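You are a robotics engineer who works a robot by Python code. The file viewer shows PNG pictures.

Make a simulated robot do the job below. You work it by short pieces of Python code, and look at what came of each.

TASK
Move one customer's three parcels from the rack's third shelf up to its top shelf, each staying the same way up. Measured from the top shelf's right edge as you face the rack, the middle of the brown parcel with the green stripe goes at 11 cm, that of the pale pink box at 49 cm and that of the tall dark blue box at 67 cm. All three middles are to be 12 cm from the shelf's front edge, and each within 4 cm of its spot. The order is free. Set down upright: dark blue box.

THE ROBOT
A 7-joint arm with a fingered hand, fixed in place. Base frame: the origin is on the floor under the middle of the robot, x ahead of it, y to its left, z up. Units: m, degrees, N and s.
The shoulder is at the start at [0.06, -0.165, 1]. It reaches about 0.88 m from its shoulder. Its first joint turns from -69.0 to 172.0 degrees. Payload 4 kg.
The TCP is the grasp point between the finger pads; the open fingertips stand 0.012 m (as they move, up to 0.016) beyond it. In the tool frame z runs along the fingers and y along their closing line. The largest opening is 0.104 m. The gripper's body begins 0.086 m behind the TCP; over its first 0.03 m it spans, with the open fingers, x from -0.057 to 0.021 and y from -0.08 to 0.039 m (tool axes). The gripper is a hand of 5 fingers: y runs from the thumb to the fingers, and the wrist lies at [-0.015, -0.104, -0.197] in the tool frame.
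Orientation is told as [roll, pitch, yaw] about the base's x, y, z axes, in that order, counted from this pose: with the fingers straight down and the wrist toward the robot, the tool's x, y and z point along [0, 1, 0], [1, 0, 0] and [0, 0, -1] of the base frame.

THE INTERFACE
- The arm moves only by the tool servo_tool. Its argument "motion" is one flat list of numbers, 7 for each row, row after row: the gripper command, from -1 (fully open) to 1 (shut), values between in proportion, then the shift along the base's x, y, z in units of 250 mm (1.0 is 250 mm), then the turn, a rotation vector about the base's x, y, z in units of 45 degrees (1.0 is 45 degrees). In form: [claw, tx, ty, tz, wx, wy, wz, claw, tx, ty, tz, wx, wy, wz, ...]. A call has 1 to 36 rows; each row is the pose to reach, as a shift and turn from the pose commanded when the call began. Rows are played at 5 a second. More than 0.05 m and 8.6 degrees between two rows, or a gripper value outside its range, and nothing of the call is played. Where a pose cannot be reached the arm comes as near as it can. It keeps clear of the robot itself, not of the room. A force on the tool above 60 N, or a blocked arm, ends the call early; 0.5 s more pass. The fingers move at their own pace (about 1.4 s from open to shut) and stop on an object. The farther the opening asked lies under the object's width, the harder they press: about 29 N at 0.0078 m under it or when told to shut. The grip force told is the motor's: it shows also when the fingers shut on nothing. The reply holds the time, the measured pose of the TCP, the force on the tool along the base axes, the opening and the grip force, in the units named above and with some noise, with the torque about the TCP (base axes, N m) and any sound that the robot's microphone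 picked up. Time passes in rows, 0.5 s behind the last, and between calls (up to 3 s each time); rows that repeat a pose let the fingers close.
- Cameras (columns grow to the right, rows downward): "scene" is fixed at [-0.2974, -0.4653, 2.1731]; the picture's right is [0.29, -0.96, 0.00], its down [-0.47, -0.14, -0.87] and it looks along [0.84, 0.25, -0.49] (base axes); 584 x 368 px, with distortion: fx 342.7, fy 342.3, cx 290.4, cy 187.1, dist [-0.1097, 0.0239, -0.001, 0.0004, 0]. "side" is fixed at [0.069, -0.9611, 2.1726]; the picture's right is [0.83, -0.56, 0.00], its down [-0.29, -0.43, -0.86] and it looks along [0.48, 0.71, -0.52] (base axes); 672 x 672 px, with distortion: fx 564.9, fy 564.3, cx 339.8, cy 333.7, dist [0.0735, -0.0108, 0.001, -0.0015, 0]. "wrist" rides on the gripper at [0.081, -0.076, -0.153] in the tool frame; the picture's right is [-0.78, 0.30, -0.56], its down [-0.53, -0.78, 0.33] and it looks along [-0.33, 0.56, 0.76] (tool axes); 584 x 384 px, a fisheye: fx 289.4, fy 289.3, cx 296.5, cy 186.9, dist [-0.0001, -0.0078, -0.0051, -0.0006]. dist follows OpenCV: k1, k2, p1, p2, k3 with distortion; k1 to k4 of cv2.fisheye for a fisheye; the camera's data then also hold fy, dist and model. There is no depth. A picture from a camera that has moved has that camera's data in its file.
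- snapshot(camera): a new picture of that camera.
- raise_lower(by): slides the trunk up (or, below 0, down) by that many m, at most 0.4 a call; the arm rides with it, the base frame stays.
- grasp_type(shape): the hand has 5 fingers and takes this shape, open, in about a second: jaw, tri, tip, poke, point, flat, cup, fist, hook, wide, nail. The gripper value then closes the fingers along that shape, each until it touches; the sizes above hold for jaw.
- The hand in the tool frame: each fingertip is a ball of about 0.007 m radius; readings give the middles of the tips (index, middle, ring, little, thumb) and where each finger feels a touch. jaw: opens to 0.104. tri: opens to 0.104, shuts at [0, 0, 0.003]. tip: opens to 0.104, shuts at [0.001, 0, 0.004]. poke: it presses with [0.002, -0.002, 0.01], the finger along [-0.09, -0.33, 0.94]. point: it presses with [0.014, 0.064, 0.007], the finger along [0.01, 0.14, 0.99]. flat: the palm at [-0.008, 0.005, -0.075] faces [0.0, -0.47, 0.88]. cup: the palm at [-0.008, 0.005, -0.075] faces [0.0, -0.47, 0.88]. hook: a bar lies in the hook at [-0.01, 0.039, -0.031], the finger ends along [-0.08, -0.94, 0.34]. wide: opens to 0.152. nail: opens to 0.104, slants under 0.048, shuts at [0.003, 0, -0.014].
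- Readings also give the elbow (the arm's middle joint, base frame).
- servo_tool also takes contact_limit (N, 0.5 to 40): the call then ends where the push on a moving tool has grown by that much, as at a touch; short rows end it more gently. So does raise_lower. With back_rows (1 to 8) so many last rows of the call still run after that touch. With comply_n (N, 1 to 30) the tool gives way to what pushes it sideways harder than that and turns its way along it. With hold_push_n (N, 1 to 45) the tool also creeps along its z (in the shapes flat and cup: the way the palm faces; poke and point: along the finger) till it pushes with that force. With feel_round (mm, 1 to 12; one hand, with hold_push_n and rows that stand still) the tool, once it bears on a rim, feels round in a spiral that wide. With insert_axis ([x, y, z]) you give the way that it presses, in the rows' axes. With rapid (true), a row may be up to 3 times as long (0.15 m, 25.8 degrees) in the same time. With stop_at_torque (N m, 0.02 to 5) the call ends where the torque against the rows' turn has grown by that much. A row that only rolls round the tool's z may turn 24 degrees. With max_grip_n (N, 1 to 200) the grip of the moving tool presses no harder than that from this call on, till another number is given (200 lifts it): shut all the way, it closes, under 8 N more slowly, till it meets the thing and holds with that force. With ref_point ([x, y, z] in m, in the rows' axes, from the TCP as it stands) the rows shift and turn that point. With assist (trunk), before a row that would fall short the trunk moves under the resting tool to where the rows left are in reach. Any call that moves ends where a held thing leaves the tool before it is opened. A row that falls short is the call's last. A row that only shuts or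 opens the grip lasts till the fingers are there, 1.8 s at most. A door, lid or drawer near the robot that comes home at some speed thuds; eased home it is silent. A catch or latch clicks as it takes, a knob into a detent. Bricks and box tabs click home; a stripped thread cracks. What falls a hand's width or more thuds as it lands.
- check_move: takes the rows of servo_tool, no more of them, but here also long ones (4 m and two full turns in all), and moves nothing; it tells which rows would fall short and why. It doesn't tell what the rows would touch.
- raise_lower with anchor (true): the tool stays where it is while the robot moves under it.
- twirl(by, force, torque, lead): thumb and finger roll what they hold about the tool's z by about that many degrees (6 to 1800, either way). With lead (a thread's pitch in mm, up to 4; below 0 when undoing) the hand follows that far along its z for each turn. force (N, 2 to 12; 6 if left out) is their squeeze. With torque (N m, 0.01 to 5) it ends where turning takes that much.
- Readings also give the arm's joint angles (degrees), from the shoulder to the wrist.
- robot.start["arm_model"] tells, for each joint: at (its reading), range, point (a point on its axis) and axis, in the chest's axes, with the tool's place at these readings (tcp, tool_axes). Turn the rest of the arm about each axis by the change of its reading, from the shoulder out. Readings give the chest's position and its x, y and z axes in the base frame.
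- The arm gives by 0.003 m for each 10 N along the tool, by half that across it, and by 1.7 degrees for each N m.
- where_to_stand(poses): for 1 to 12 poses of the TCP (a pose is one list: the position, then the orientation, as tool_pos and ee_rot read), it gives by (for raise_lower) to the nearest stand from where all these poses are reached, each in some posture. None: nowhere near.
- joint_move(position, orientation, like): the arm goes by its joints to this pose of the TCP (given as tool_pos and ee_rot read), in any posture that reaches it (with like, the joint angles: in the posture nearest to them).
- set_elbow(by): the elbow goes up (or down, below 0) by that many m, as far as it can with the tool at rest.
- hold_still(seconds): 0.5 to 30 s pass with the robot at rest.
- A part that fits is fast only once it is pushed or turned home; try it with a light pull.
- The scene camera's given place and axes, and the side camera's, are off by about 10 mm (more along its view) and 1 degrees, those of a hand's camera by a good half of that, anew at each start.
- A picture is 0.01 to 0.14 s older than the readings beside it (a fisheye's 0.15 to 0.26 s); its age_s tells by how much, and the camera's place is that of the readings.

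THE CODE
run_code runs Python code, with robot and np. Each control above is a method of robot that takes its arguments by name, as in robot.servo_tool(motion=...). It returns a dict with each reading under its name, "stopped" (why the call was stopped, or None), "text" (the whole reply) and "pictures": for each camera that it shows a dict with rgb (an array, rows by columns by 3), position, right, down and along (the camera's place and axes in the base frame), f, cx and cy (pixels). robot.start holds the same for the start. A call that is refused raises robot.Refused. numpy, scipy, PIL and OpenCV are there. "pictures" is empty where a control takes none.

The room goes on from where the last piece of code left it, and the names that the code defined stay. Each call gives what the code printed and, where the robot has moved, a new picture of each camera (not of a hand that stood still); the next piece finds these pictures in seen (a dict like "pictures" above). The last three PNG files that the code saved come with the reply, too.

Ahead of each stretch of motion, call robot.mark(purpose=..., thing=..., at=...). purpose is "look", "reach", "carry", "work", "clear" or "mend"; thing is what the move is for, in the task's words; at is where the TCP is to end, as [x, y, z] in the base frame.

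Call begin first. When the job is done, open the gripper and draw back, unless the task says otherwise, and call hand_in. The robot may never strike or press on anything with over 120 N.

Request:
begin()

```text
The code runs in /workdir/runs/start0.
time: 0.0
tool_pos: [0.4261, -0.1713, 1.3976]
ee_rot: [0.1, 0.1, 0.0]
contact_force: [0.6, -0.6, 0.9]
torque: [-0.01, -0.01, -0.01]
grip_width: 0.1038
grip_force: 0.0
shape: jaw
fingertips: [[0.0058, 0.0577, 0.0021], [-0.0109, 0.0591, 0.0035], [-0.0277, 0.0585, 0.0005], [-0.0428, 0.0571, -0.0193], [-0.0004, -0.0594, 0.0021]]
joint angles: [159.9, 14.9, -104.5, 28.3, -69.7, 115.2, -166.2]
elbow: [0.1767, -0.2312, 1.3111]
trunk travel left (down, up): [-0.495, 0.415]
chest position: [0.0015, -0.0013, 1.0001]
chest axes: [[1.0, 0.0, -0.0016], [0.0, 1.0, 0.0021], [0.0016, -0.0021, 1.0]]
at 0 s; pictures: scene, wrist, side
```

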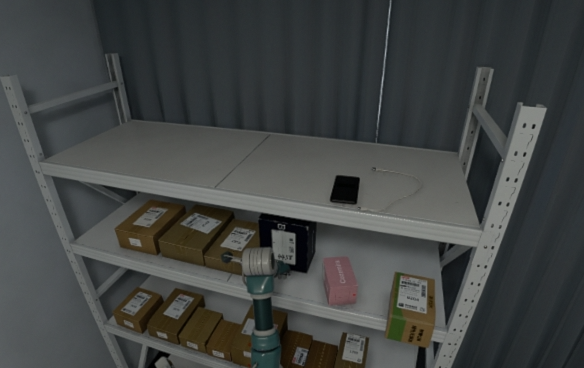

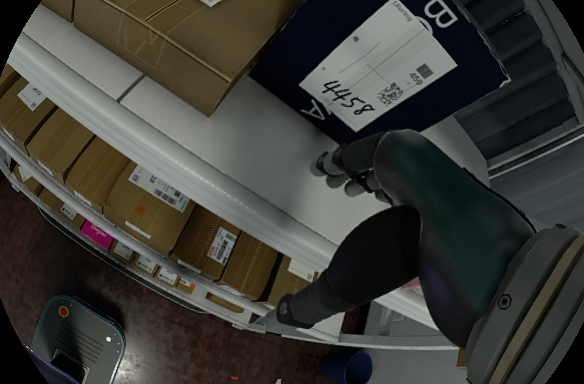

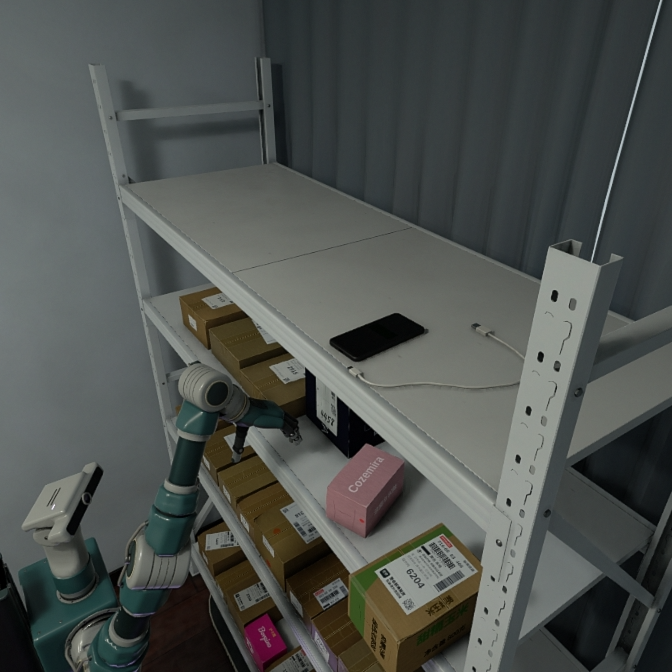

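```python
import numpy as np, cv2, pprint
from PIL import Image
S=robot.start
for k,v in S.items():
    if k!='pictures': print(k, v)
for k,p in S['pictures'].items():
    print(k,{a:b for a,b in p.items() if a!='rgb'})
def save(img,name,scale=1,box=None,gamma=1.0):
    im=img
    if box is not None: im=im[box[1]:box[3],box[0]:box[2]]
    im=(255*(im/255.)**gamma).astype(np.uint8)
    im=cv2.resize(im,None,fx=scale,fy=scale,interpolation=cv2.INTER_CUBIC)
    Image.fromarray(im).save(name)
P0=S['pictures']
save(P0['scene']['rgb'],'scene0.png',3,gamma=0.7)
save(P0['side']['rgb'],'side0.png',2,gamma=0.7)
save(P0['wrist']['rgb'],'wrist0.png',3,gamma=0.7)
```

```text
stopped None
text time: 0.0
tool_pos: [0.4261, -0.1713, 1.3976]
ee_rot: [0.1, 0.1, 0.0]
contact_force: [0.6, -0.6, 0.9]
torque: [-0.01, -0.01, -0.01]
grip_width: 0.1038
grip_force: 0.0
shape: jaw
fingertips: [[0.0058, 0.0577, 0.0021], [-0.0109, 0.0591, 0.0035], [-0.0277, 0.0585, 0.0005], [-0.0428, 0.0571, -0.0193], [-0.0004, -0.0594, 0.0021]]
joint angles: [159.9, 14.9, -104.5, 28.3, -69.7, 115.2, -166.2]
elbow: [0.1767, -0.2312, 1.3111]
trunk travel left (down, up): [-0.495, 0.415]
chest position: [0.0015, -0.0013, 1.0001]
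chest axes: [[1.0, 0.0, -0.0016], [0.0, 1.0, 0.0021], [0.0016, -0.0021, 1.0]]
time 0.0
tool_pos [0.4261, -0.1713, 1.3976]
ee_rot [0.1, 0.1, 0.0]
contact_force [0.6, -0.6, 0.9]
torque [-0.01, -0.01, -0.01]
grip_width 0.1038
grip_force 0.0
shape jaw
fingertips [[0.0058, 0.0577, 0.0021], [-0.0109, 0.0591, 0.0035], [-0.0277, 0.0585, 0.0005], [-0.0428, 0.0571, -0.0193], [-0.0004, -0.0594, 0.0021]]
joint angles [159.9, 14.9, -104.5, 28.3, -69.7, 115.2, -166.2]
elbow [0.1767, -0.2312, 1.3111]
trunk travel left (down, up) [-0.495, 0.415]
chest position [0.0015, -0.0013, 1.0001]
chest axes [[1.0, 0.0, -0.0016], [0.0, 1.0, 0.0021], [0.0016, -0.0021, 1.0]]
arm_model {'at': [159.91, 14.92, -104.47, 28.27, -69.73, 115.21, -166.17], 'range': [[-66.0, 170.0], [-23.0, 147.0], [-147.0, 147.0], [2.0, 144.0], [-164.0, 164.0], [-115.0, 115.0], [-172.0, 172.0]], 'point': [[0.0584, -0.0929, 0.0002], [0.0584, -0.1629, 0.0003], [0.0921, -0.189, 0.093], [0.1771, -0.2311, 0.3122], [0.22, -0.2277, 0.4073], [0.3163, -0.1802, 0.5965], [0.3495, -0.1804, 0.5527]], 'axis': [[0.0, -1.0, 0.0021], [0.9397, -0.0007, -0.342], [0.3304, -0.2556, 0.9085], [-0.8879, 0.2422, 0.3911], [0.4426, 0.2182, 0.8698], [-0.19, 0.9707, -0.1468], [0.6044, -0.0022, -0.7967]], 'slides': [False, False, False, False, False, False, False], 'tcp': [0.4214, -0.1658, 0.3996], 'tool_axes': [[0.0005, 1.0, -0.0024], [1.0, -0.0005, 0.0032], [0.0032, -0.0024, -1.0]]}
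scene {'position': array([-0.2974, -0.4653,  2.1731]), 'right': array([ 0.2873, -0.9578,  0.    ]), 'down': array([-0.4678, -0.1403, -0.8726]), 'along': array([ 0.8359,  0.2507, -0.4884]), 'f': 342.7, 'cx': 290.4, 'cy': 187.1, 'fy': 342.3, 'dist': array([-0.1097,  0.0239, -0.001 ,  0.0004,  0.    ]), 'model': 'radial', 'age_s': 0.034}
wrist {'position': array([ 0.3487, -0.0901,  1.5508]), 'right': array([ 0.296 , -0.7768,  0.556 ]), 'down': array([-0.7776, -0.534 , -0.3321]), 'along': array([ 0.5547, -0.3341, -0.762 ]), 'f': 289.4, 'cx': 296.5, 'cy': 186.9, 'fy': 289.3, 'dist': array([-0.0001, -0.0078, -0.0051, -0.0006]), 'model': 'fisheye', 'age_s': 0.219}
side {'position': array([ 0.069 , -0.9611,  2.1726]), 'right': array([ 0.8286, -0.5598,  0.    ]), 'down': array([-0.2902, -0.4295, -0.8552]), 'along': array([ 0.4787,  0.7086, -0.5183]), 'f': 564.9, 'cx': 339.8, 'cy': 333.7, 'fy': 564.3, 'dist': array([ 0.0735, -0.0108,  0.001 , -0.0015,  0.    ]), 'model': 'radial', 'age_s': 0.037}
at 0 s; pictures: scene0.png, side0.png, wrist0.png
```

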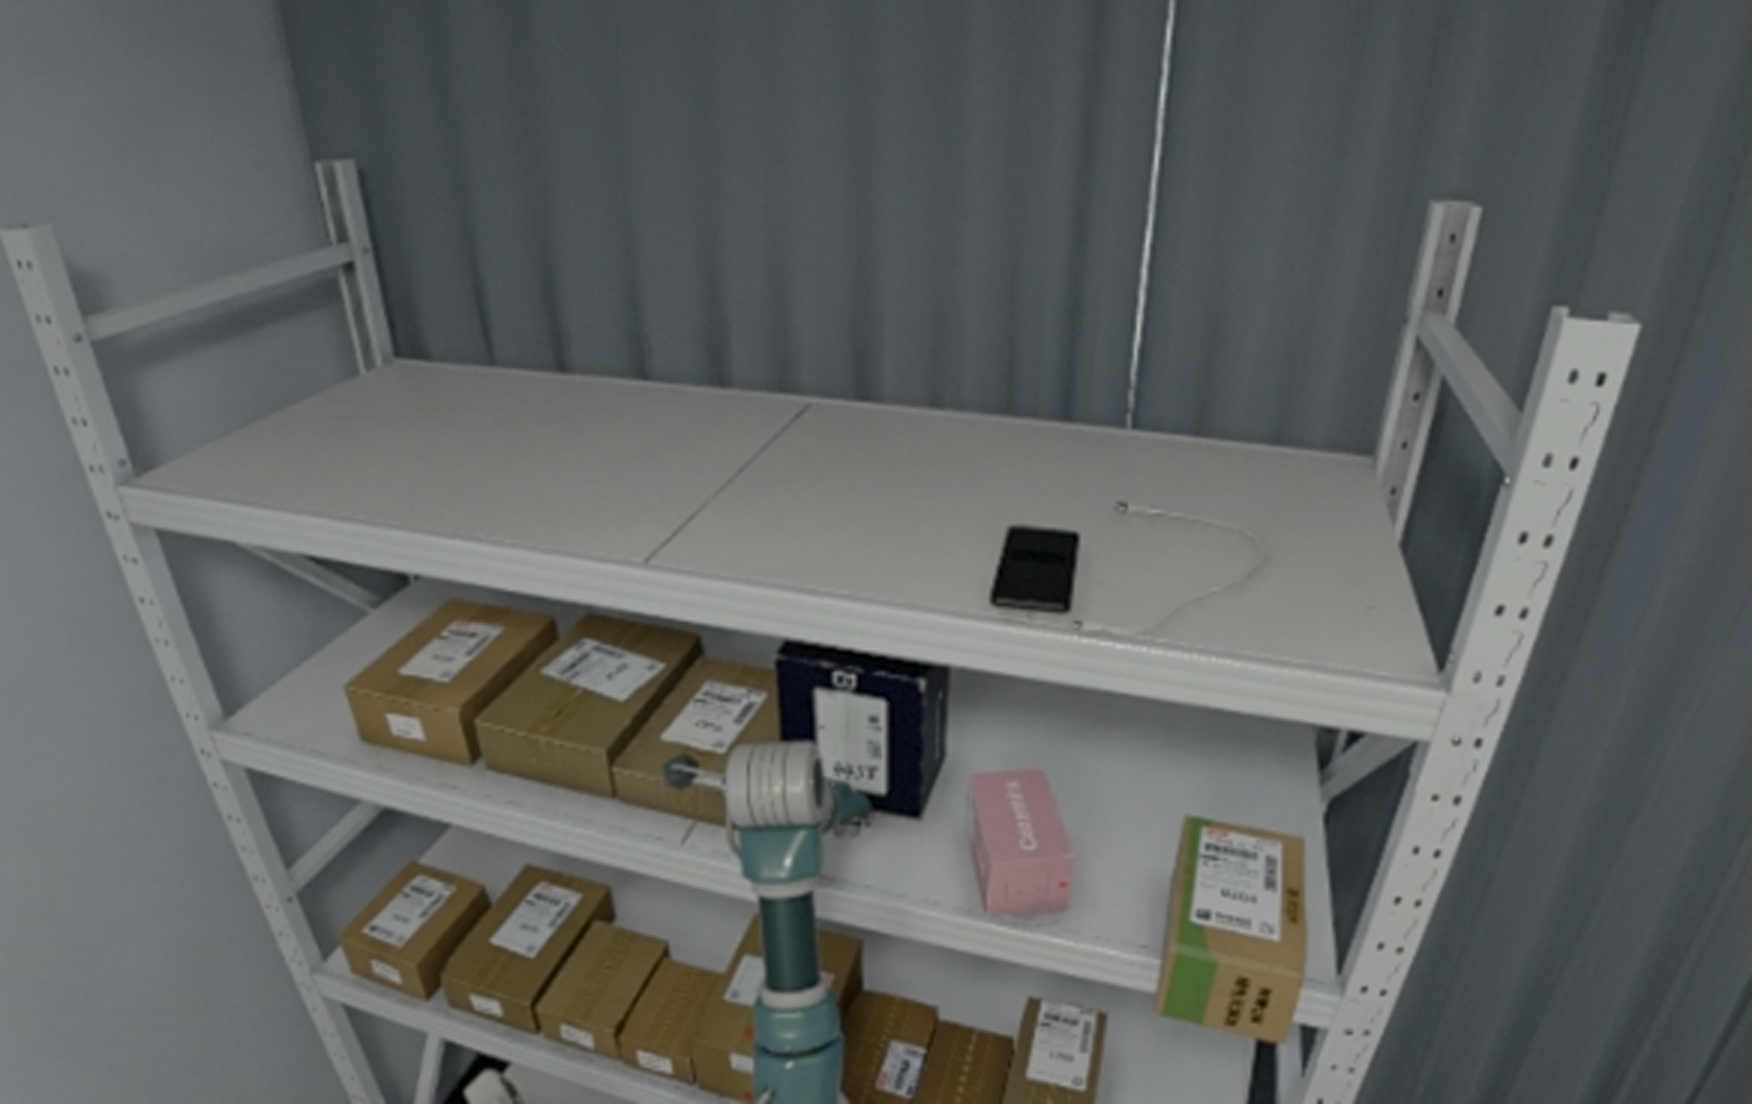

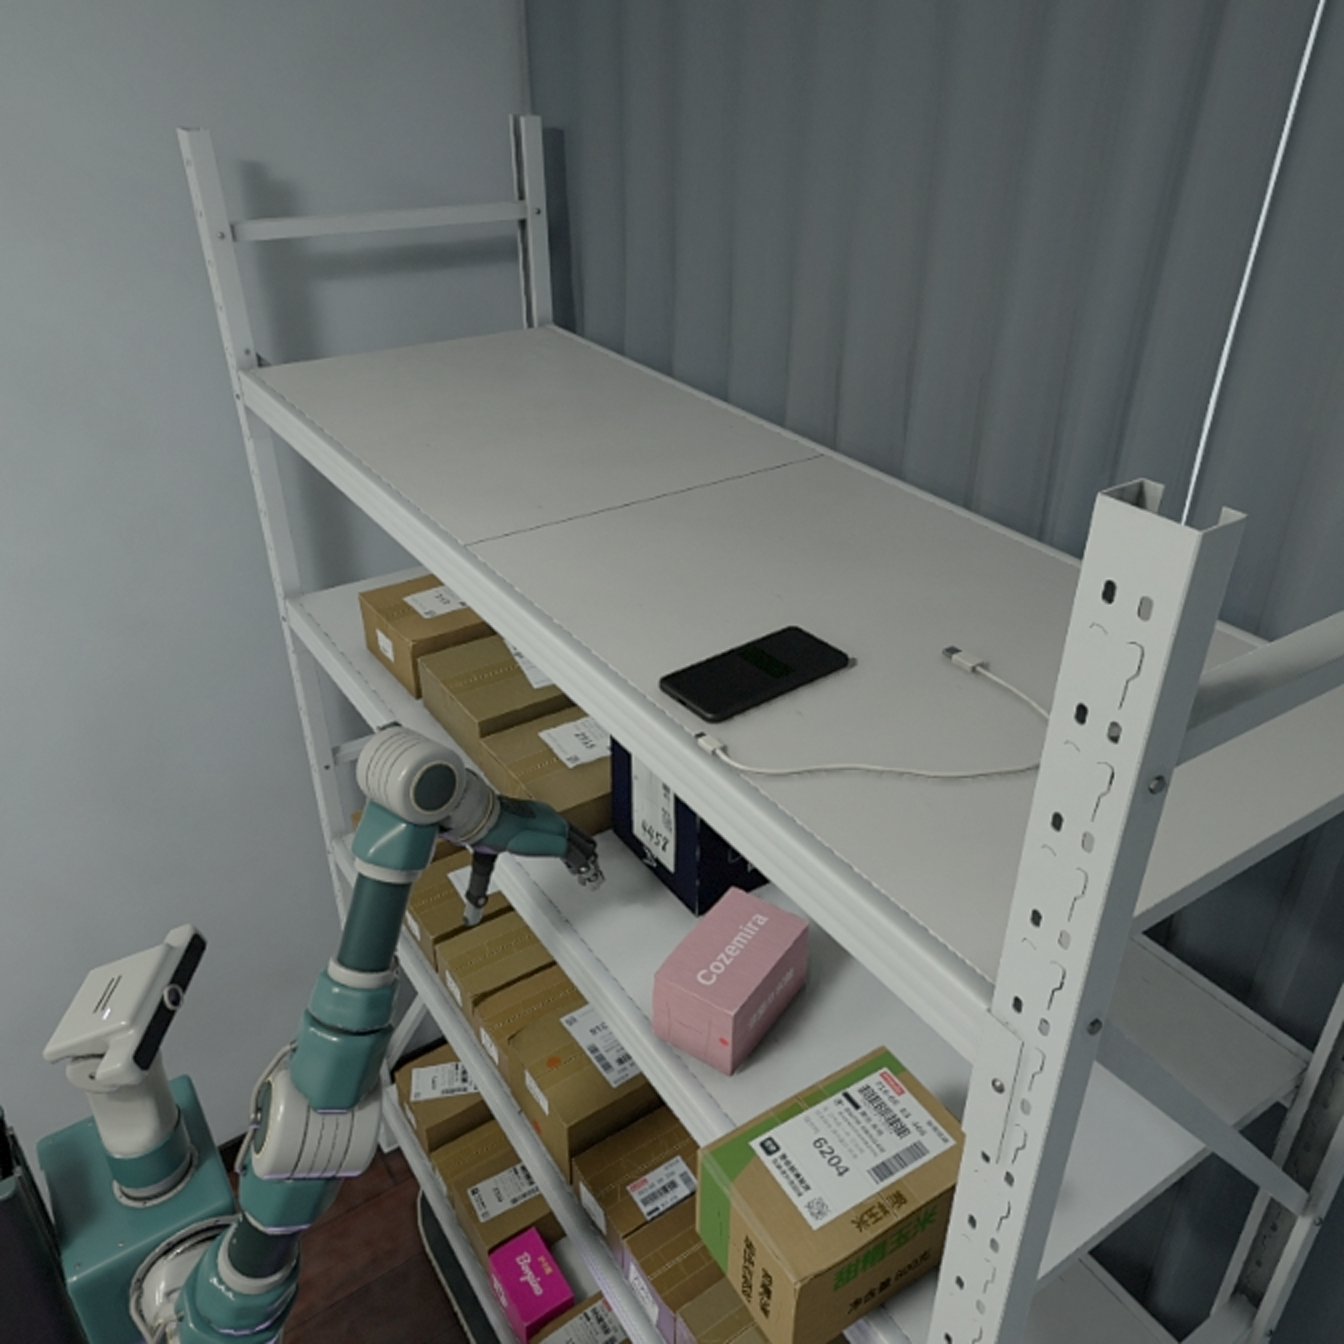

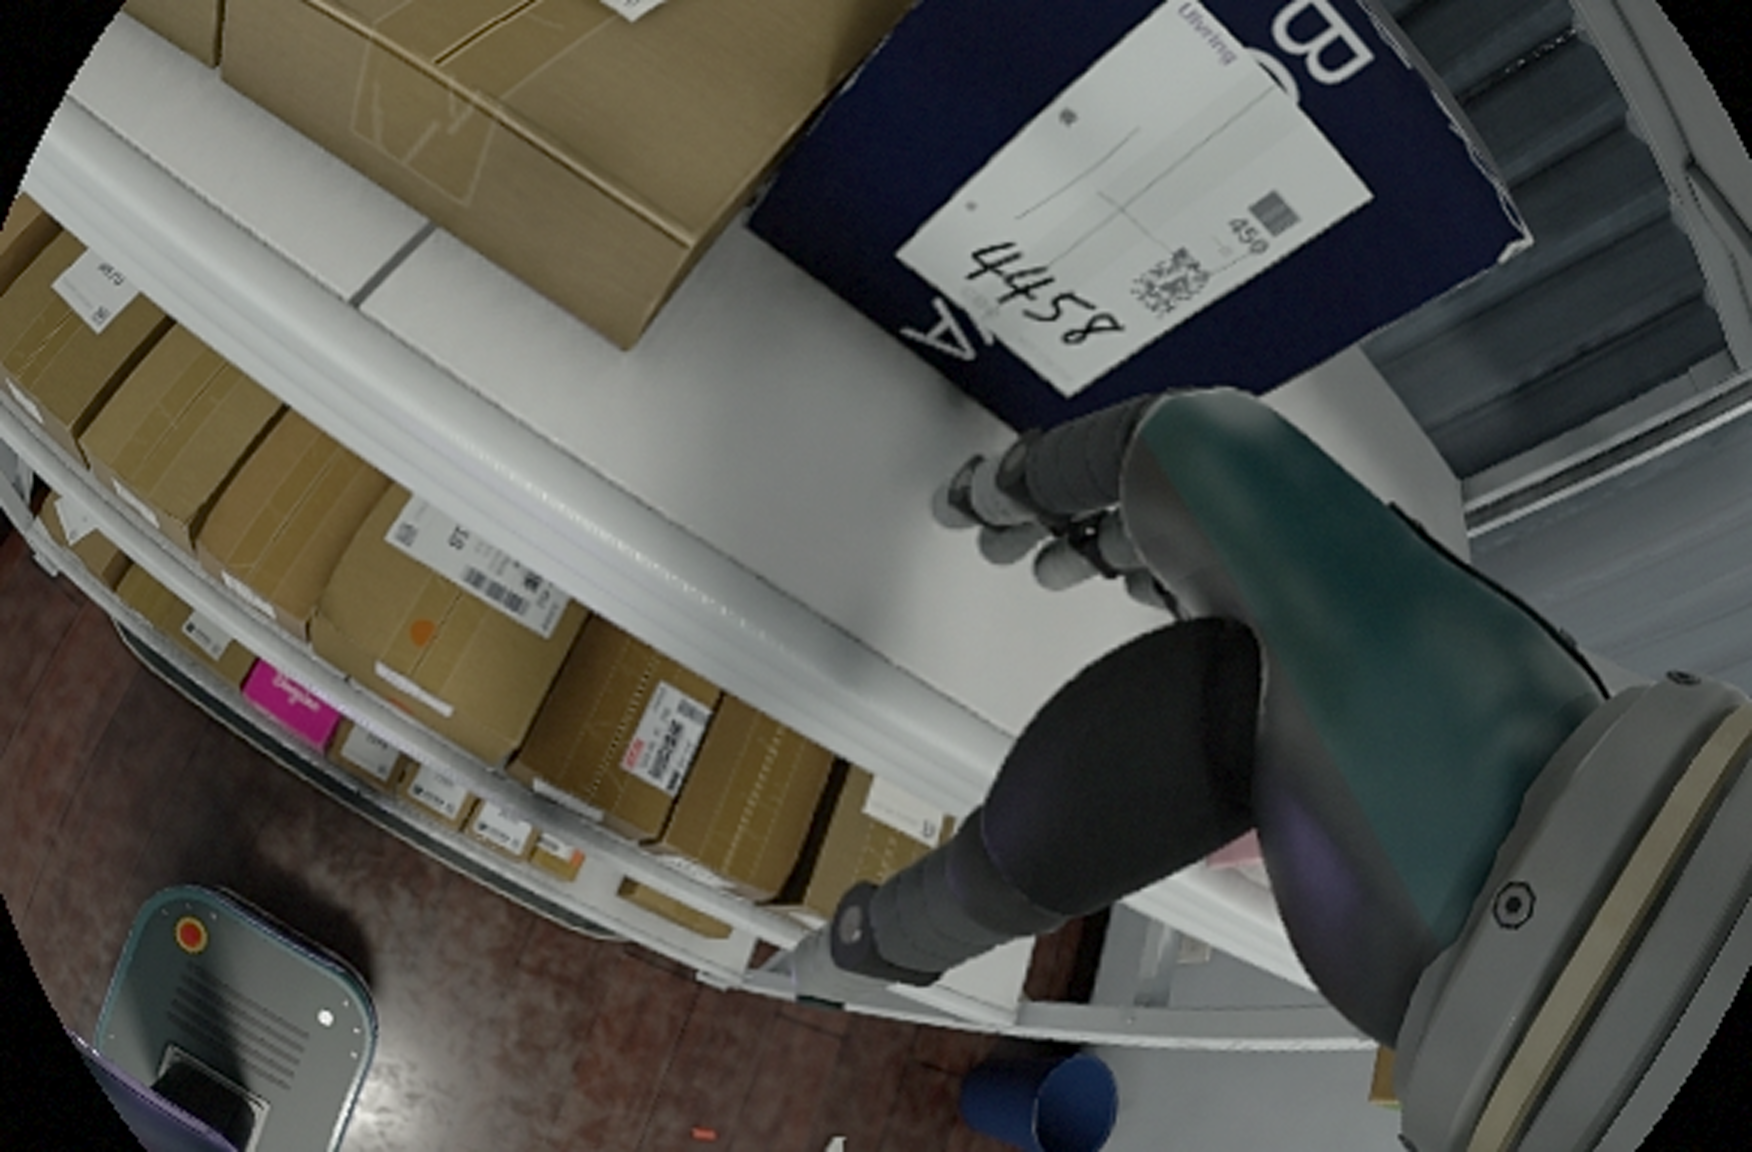

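```python
def snap(cam,n=6):
    acc=None
    for i in range(n):
        r=robot.snapshot(camera=cam); p=r['pictures'][cam]
        acc=p['rgb'].astype(float) if acc is None else acc+p['rgb']
    p=dict(p); p['rgb']=acc/n
    return p
A={c:snap(c,8) for c in ['scene','side','wrist']}
def crop(p,box,name,scale=8,gamma=0.7,step=10,pts=None,grid=True):
    im=p['rgb'][box[1]:box[3],box[0]:box[2]]
    im=(255*(np.clip(im,0,255)/255.)**gamma).astype(np.uint8)
    im=cv2.resize(im,None,fx=scale,fy=scale,interpolation=cv2.INTER_CUBIC).copy()
    f=lambda u,v:(int(round((u-box[0]+0.5)*scale-0.5)),int(round((v-box[1]+0.5)*scale-0.5)))
    if grid:
        for u in range((box[0]//step+1)*step,box[2],step):
            x,_=f(u,0); cv2.line(im,(x,0),(x,12),(255,255,0),1); cv2.putText(im,str(u),(x-12,24),0,0.4,(255,255,0),1)
            for v in range((box[1]//step+1)*step,box[3],step):
                cv2.circle(im,f(u,v),1,(0,255,255),-1)
        for v in range((box[1]//step+1)*step,box[3],step):
            _,y=f(0,v); cv2.line(im,(0,y),(12,y),(255,255,0),1); cv2.putText(im,str(v),(14,y+4),0,0.4,(255,255,0),1)
    if pts is not None:
        for q in pts:
            if len(q)==2 and np.ndim(q[0])==0:
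                cv2.circle(im,f(*q),3,(255,0,0),1)
            else:
                qq=np.array([f(*a) for a in q],np.int32); cv2.polylines(im,[qq],False,(255,60,0),1,cv2.LINE_AA)
    Image.fromarray(im).save(name)
crop(A['scene'],(240,195,460,360),'a.png',7)
crop(A['side'],(290,350,510,560),'b.png',6)
crop(A['side'],(330,490,530,672),'c.png',6)
```

```text
at 0 s; pictures: a.png, b.png, c.png
```

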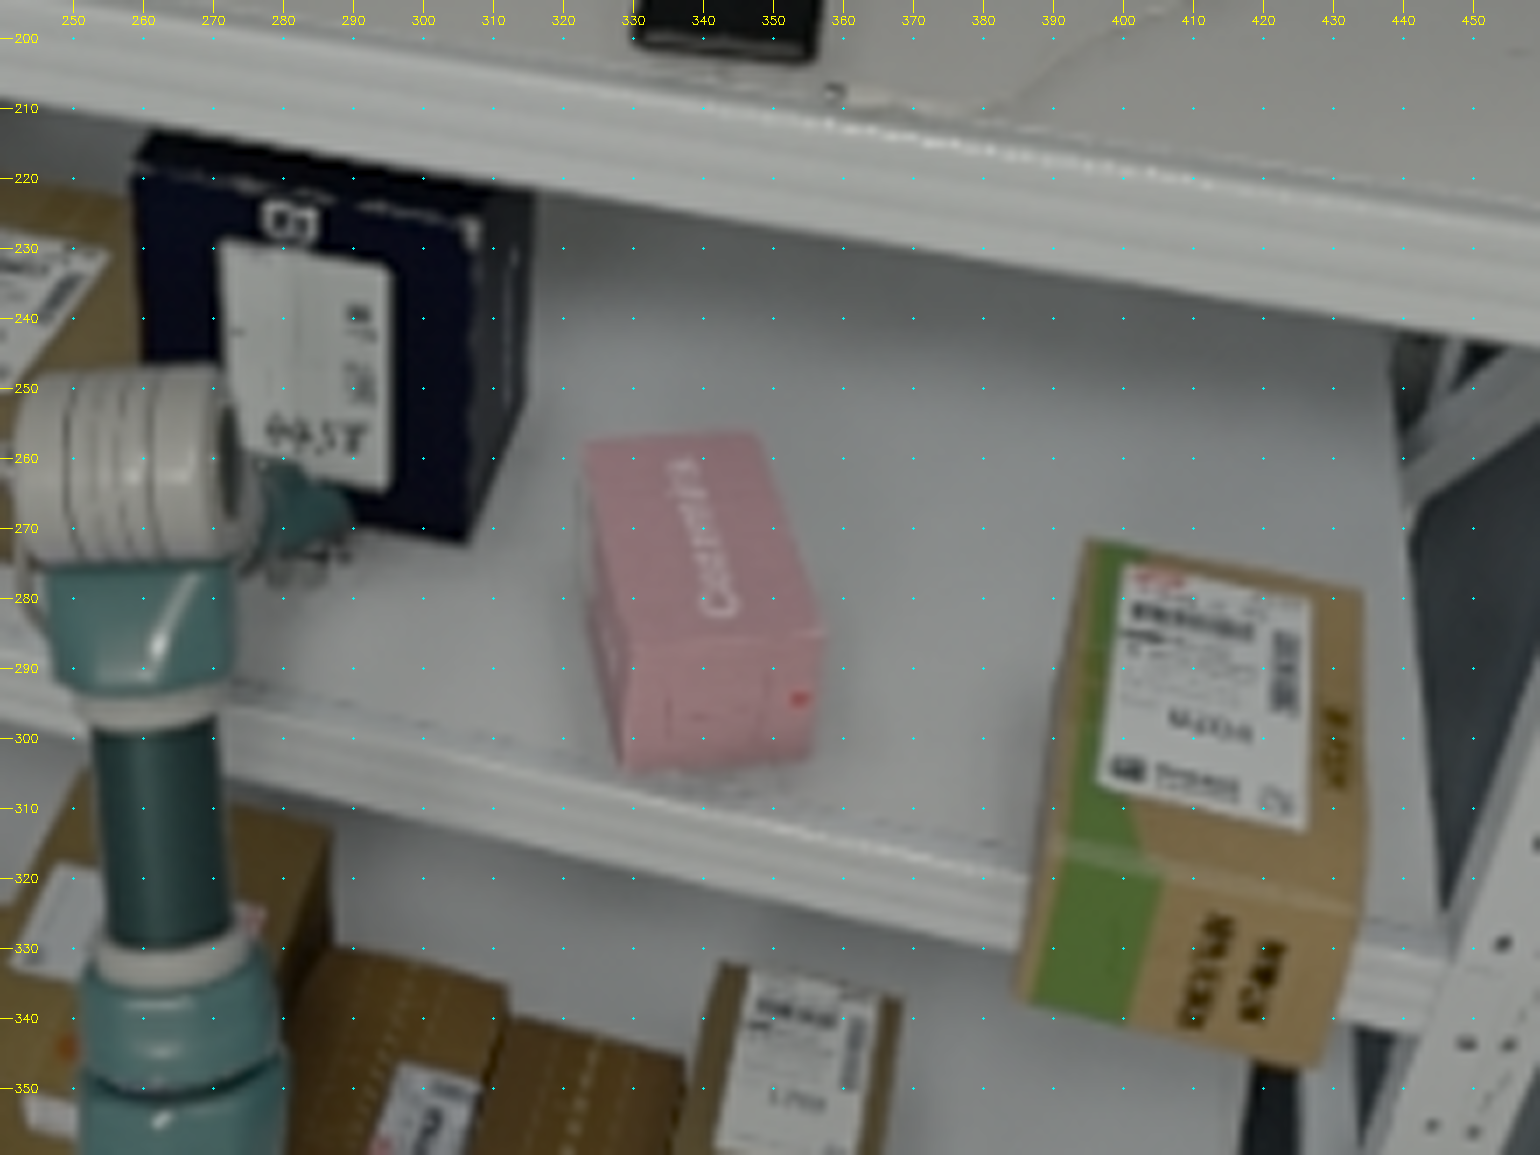

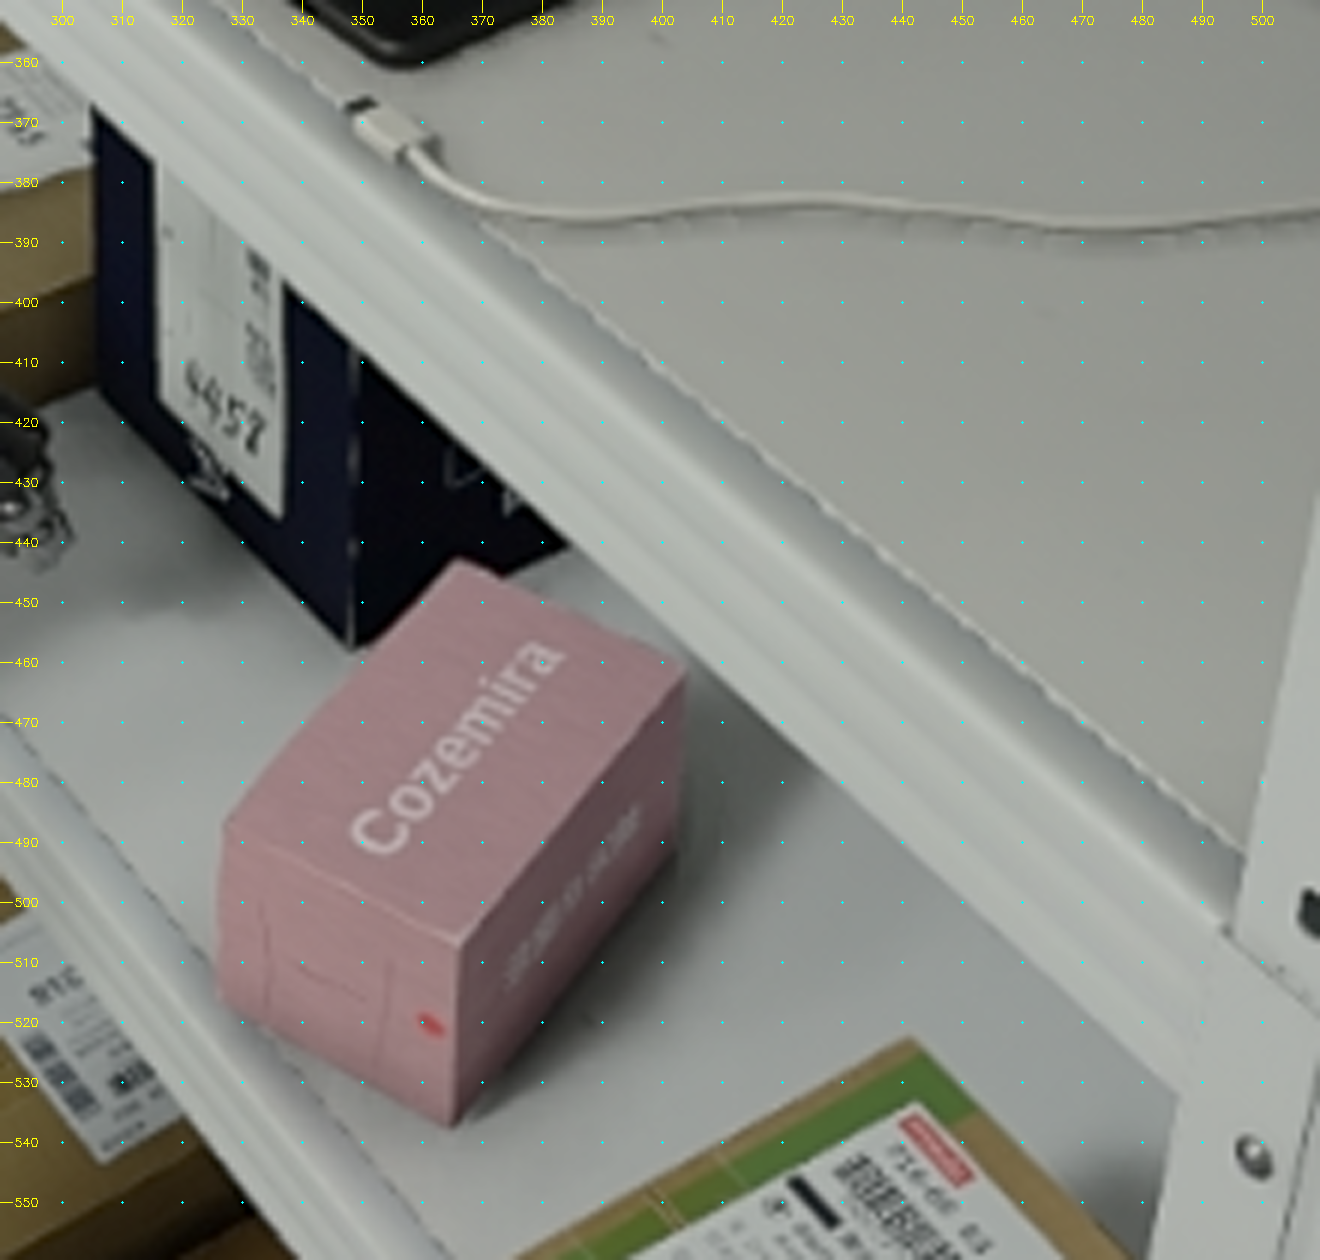

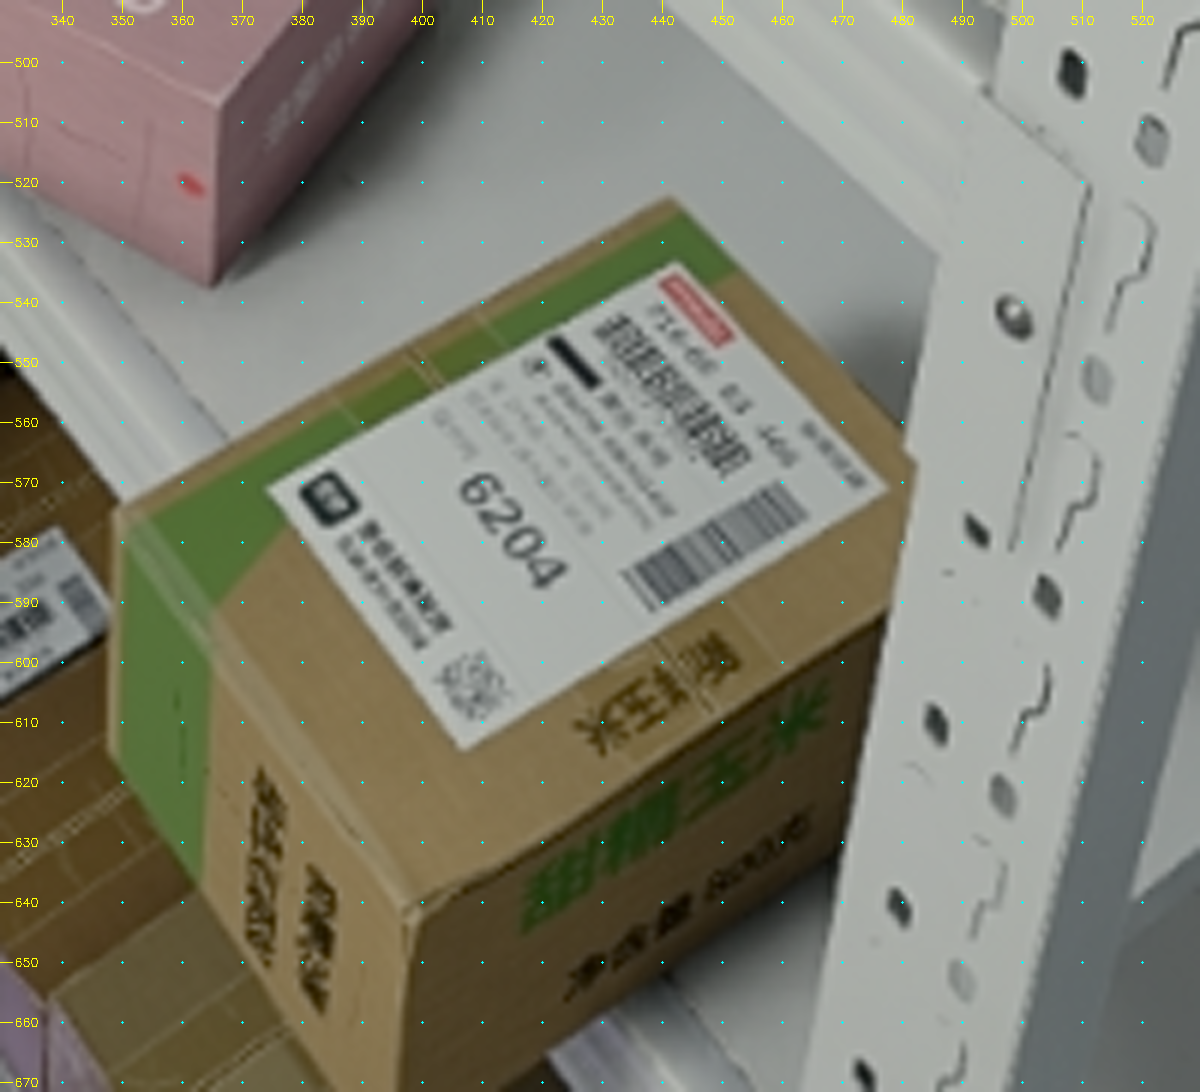

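```python
crop(A['scene'],(0,40,290,300),'a.png',5)
crop(A['scene'],(320,55,560,260),'b.png',6)
crop(A['side'],(80,50,340,340),'c.png',5)
```

```text
at 0 s; pictures: a.png, b.png, c.png
```

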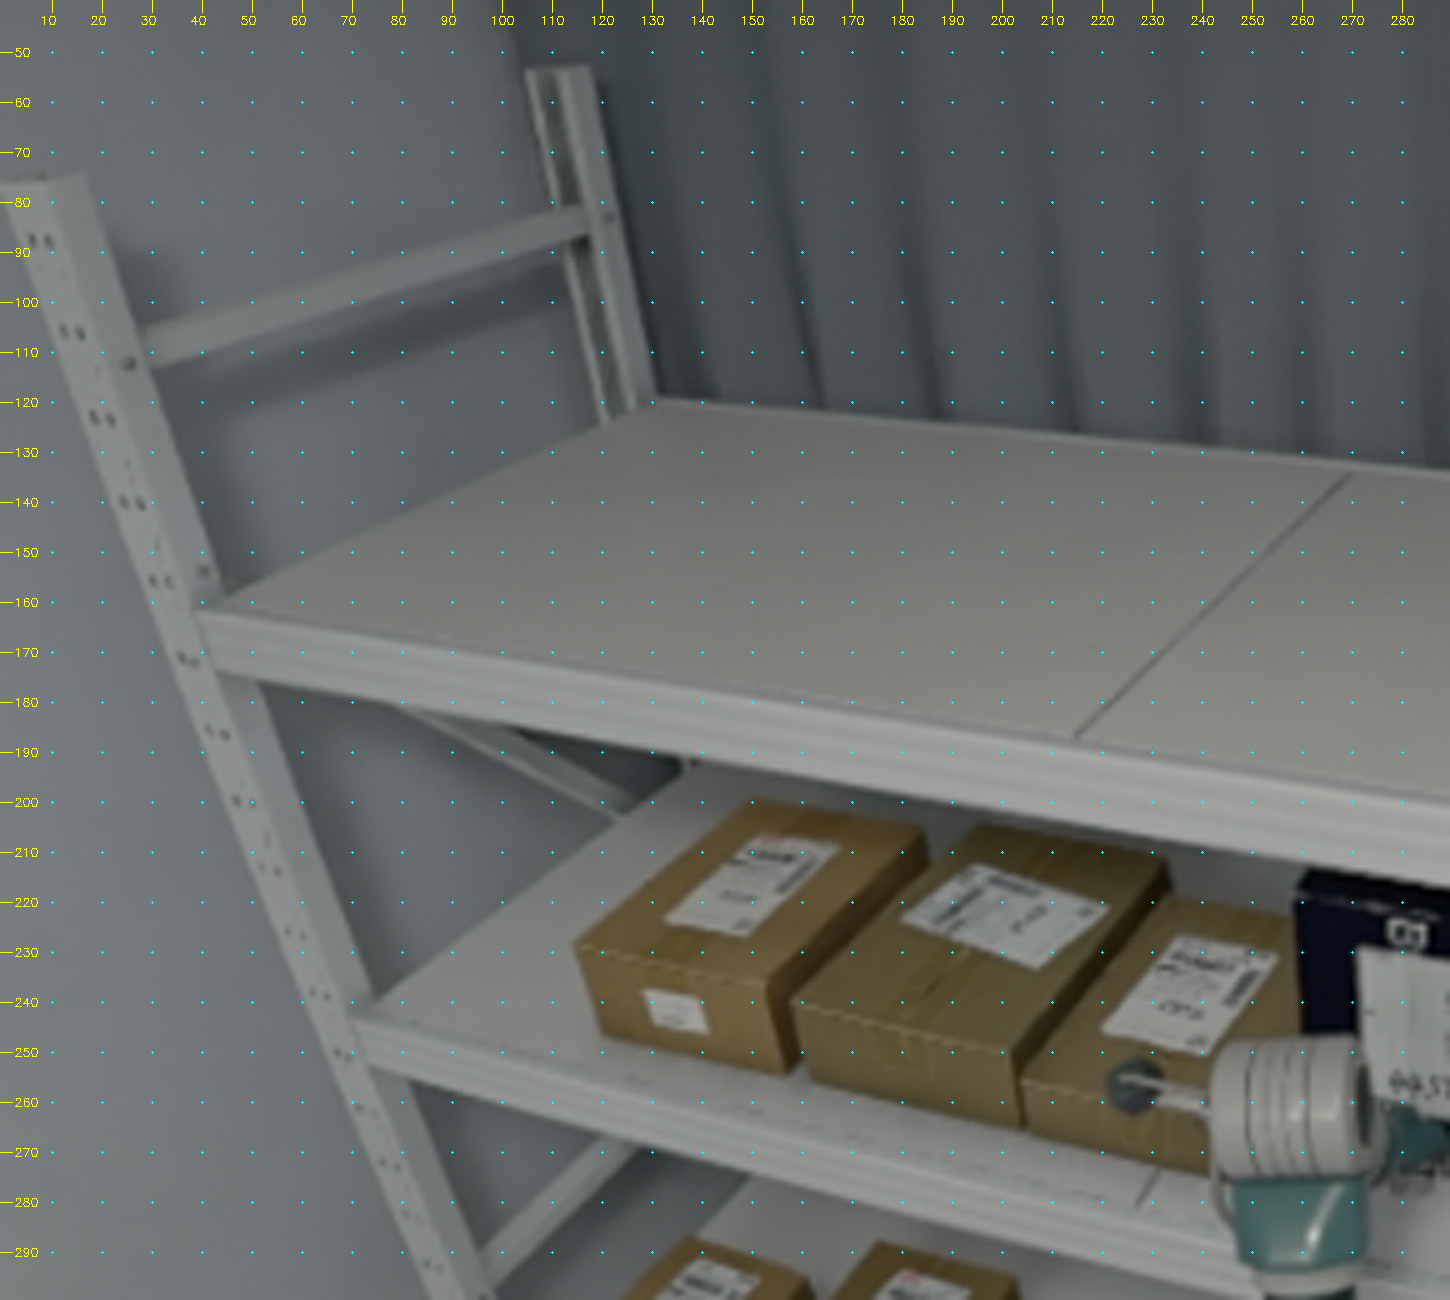

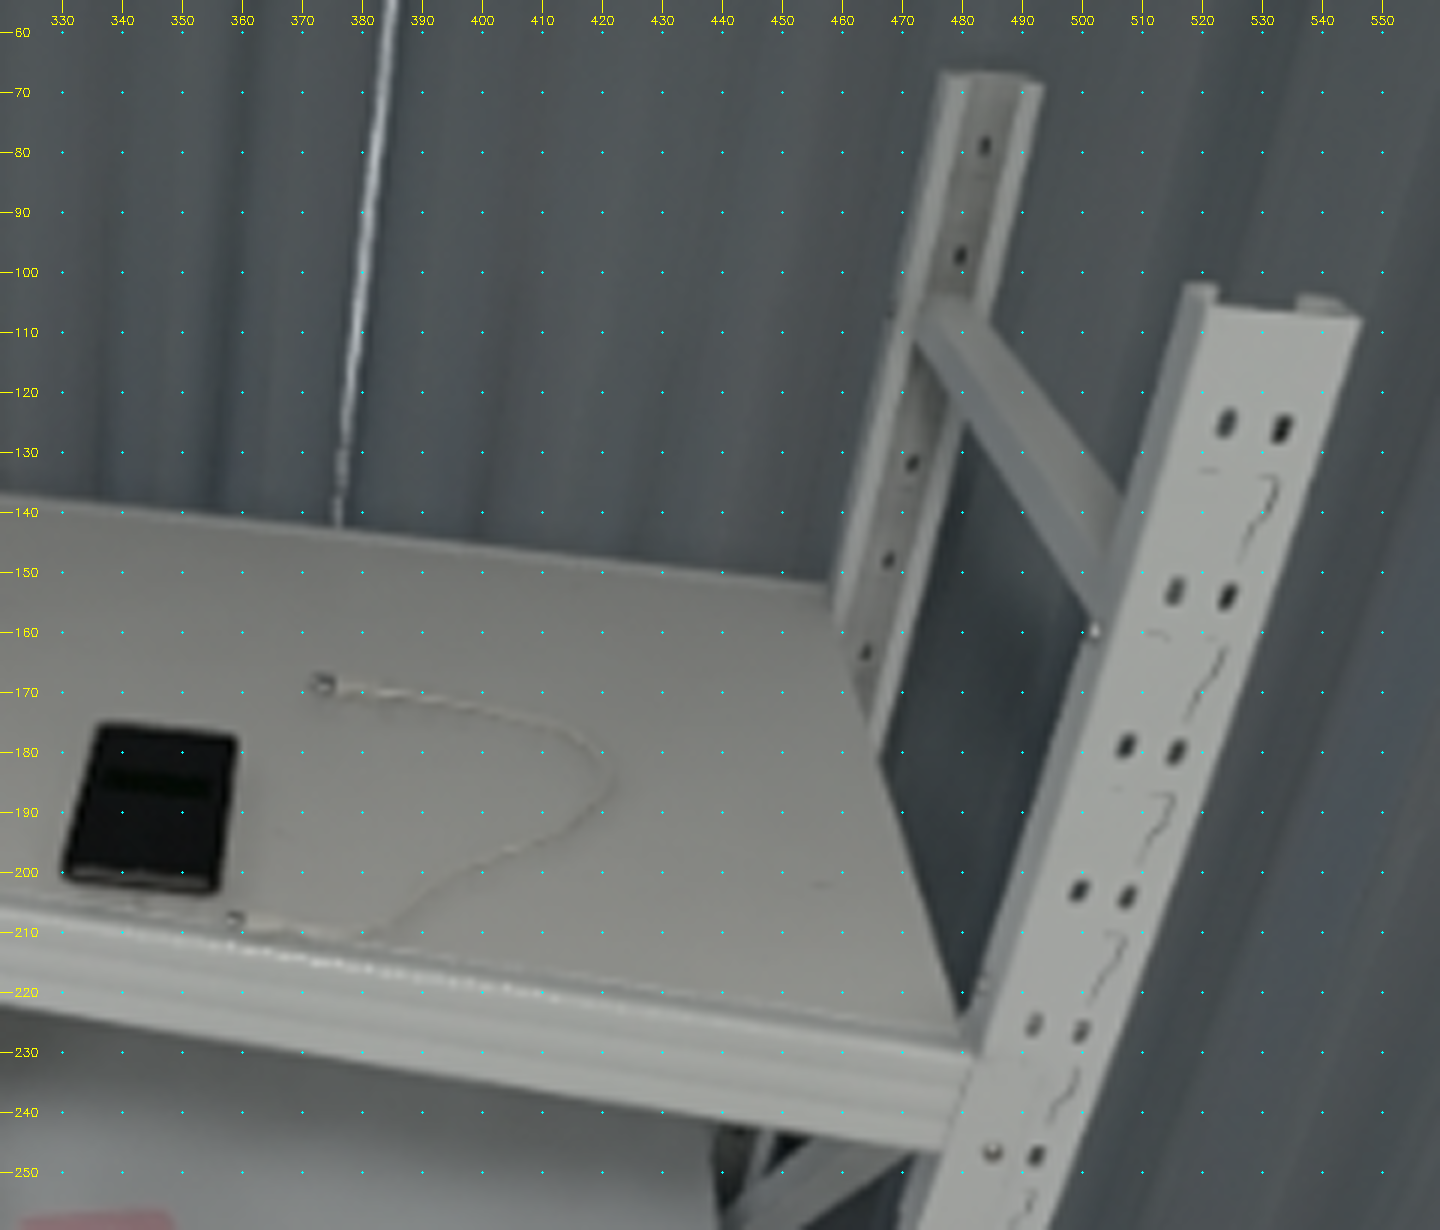

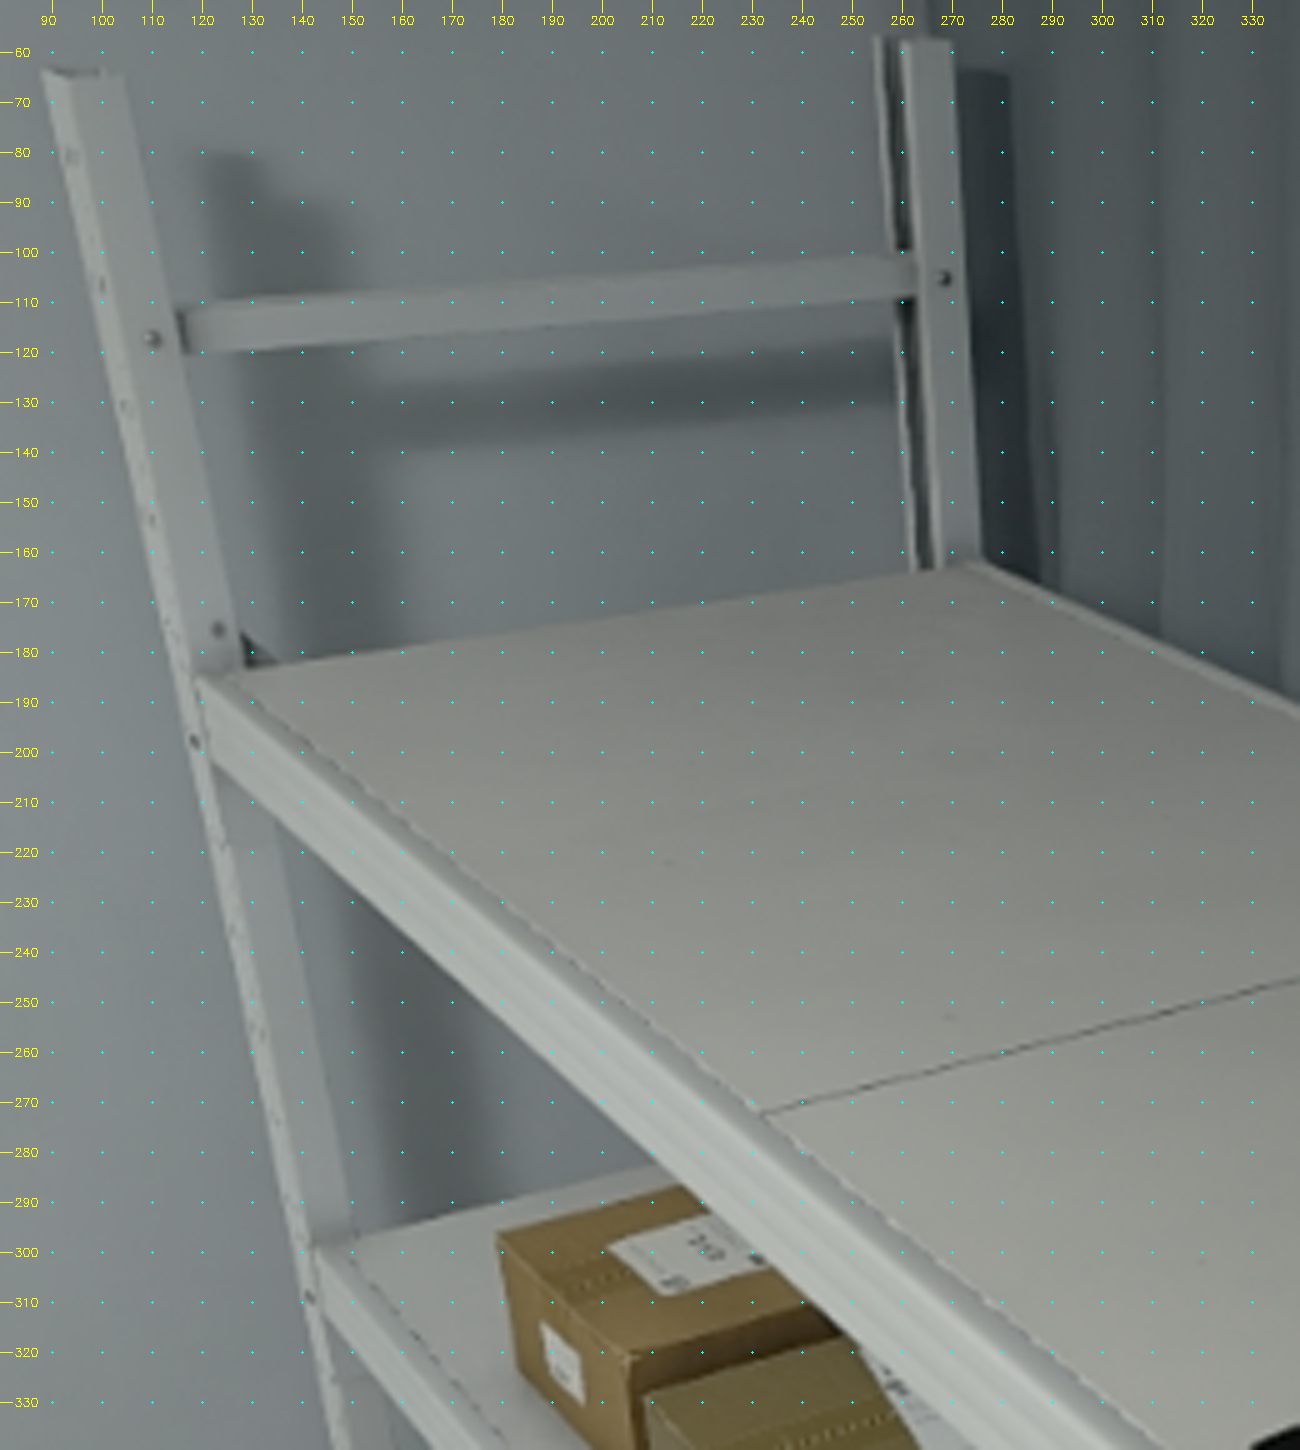

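```python
crop(A['side'],(320,210,672,540),'a.png',4)
crop(A['side'],(150,280,350,480),'b.png',7)
crop(A['scene'],(100,185,320,310),'c.png',7)
```

```text
at 0 s; pictures: a.png, b.png, c.png
```

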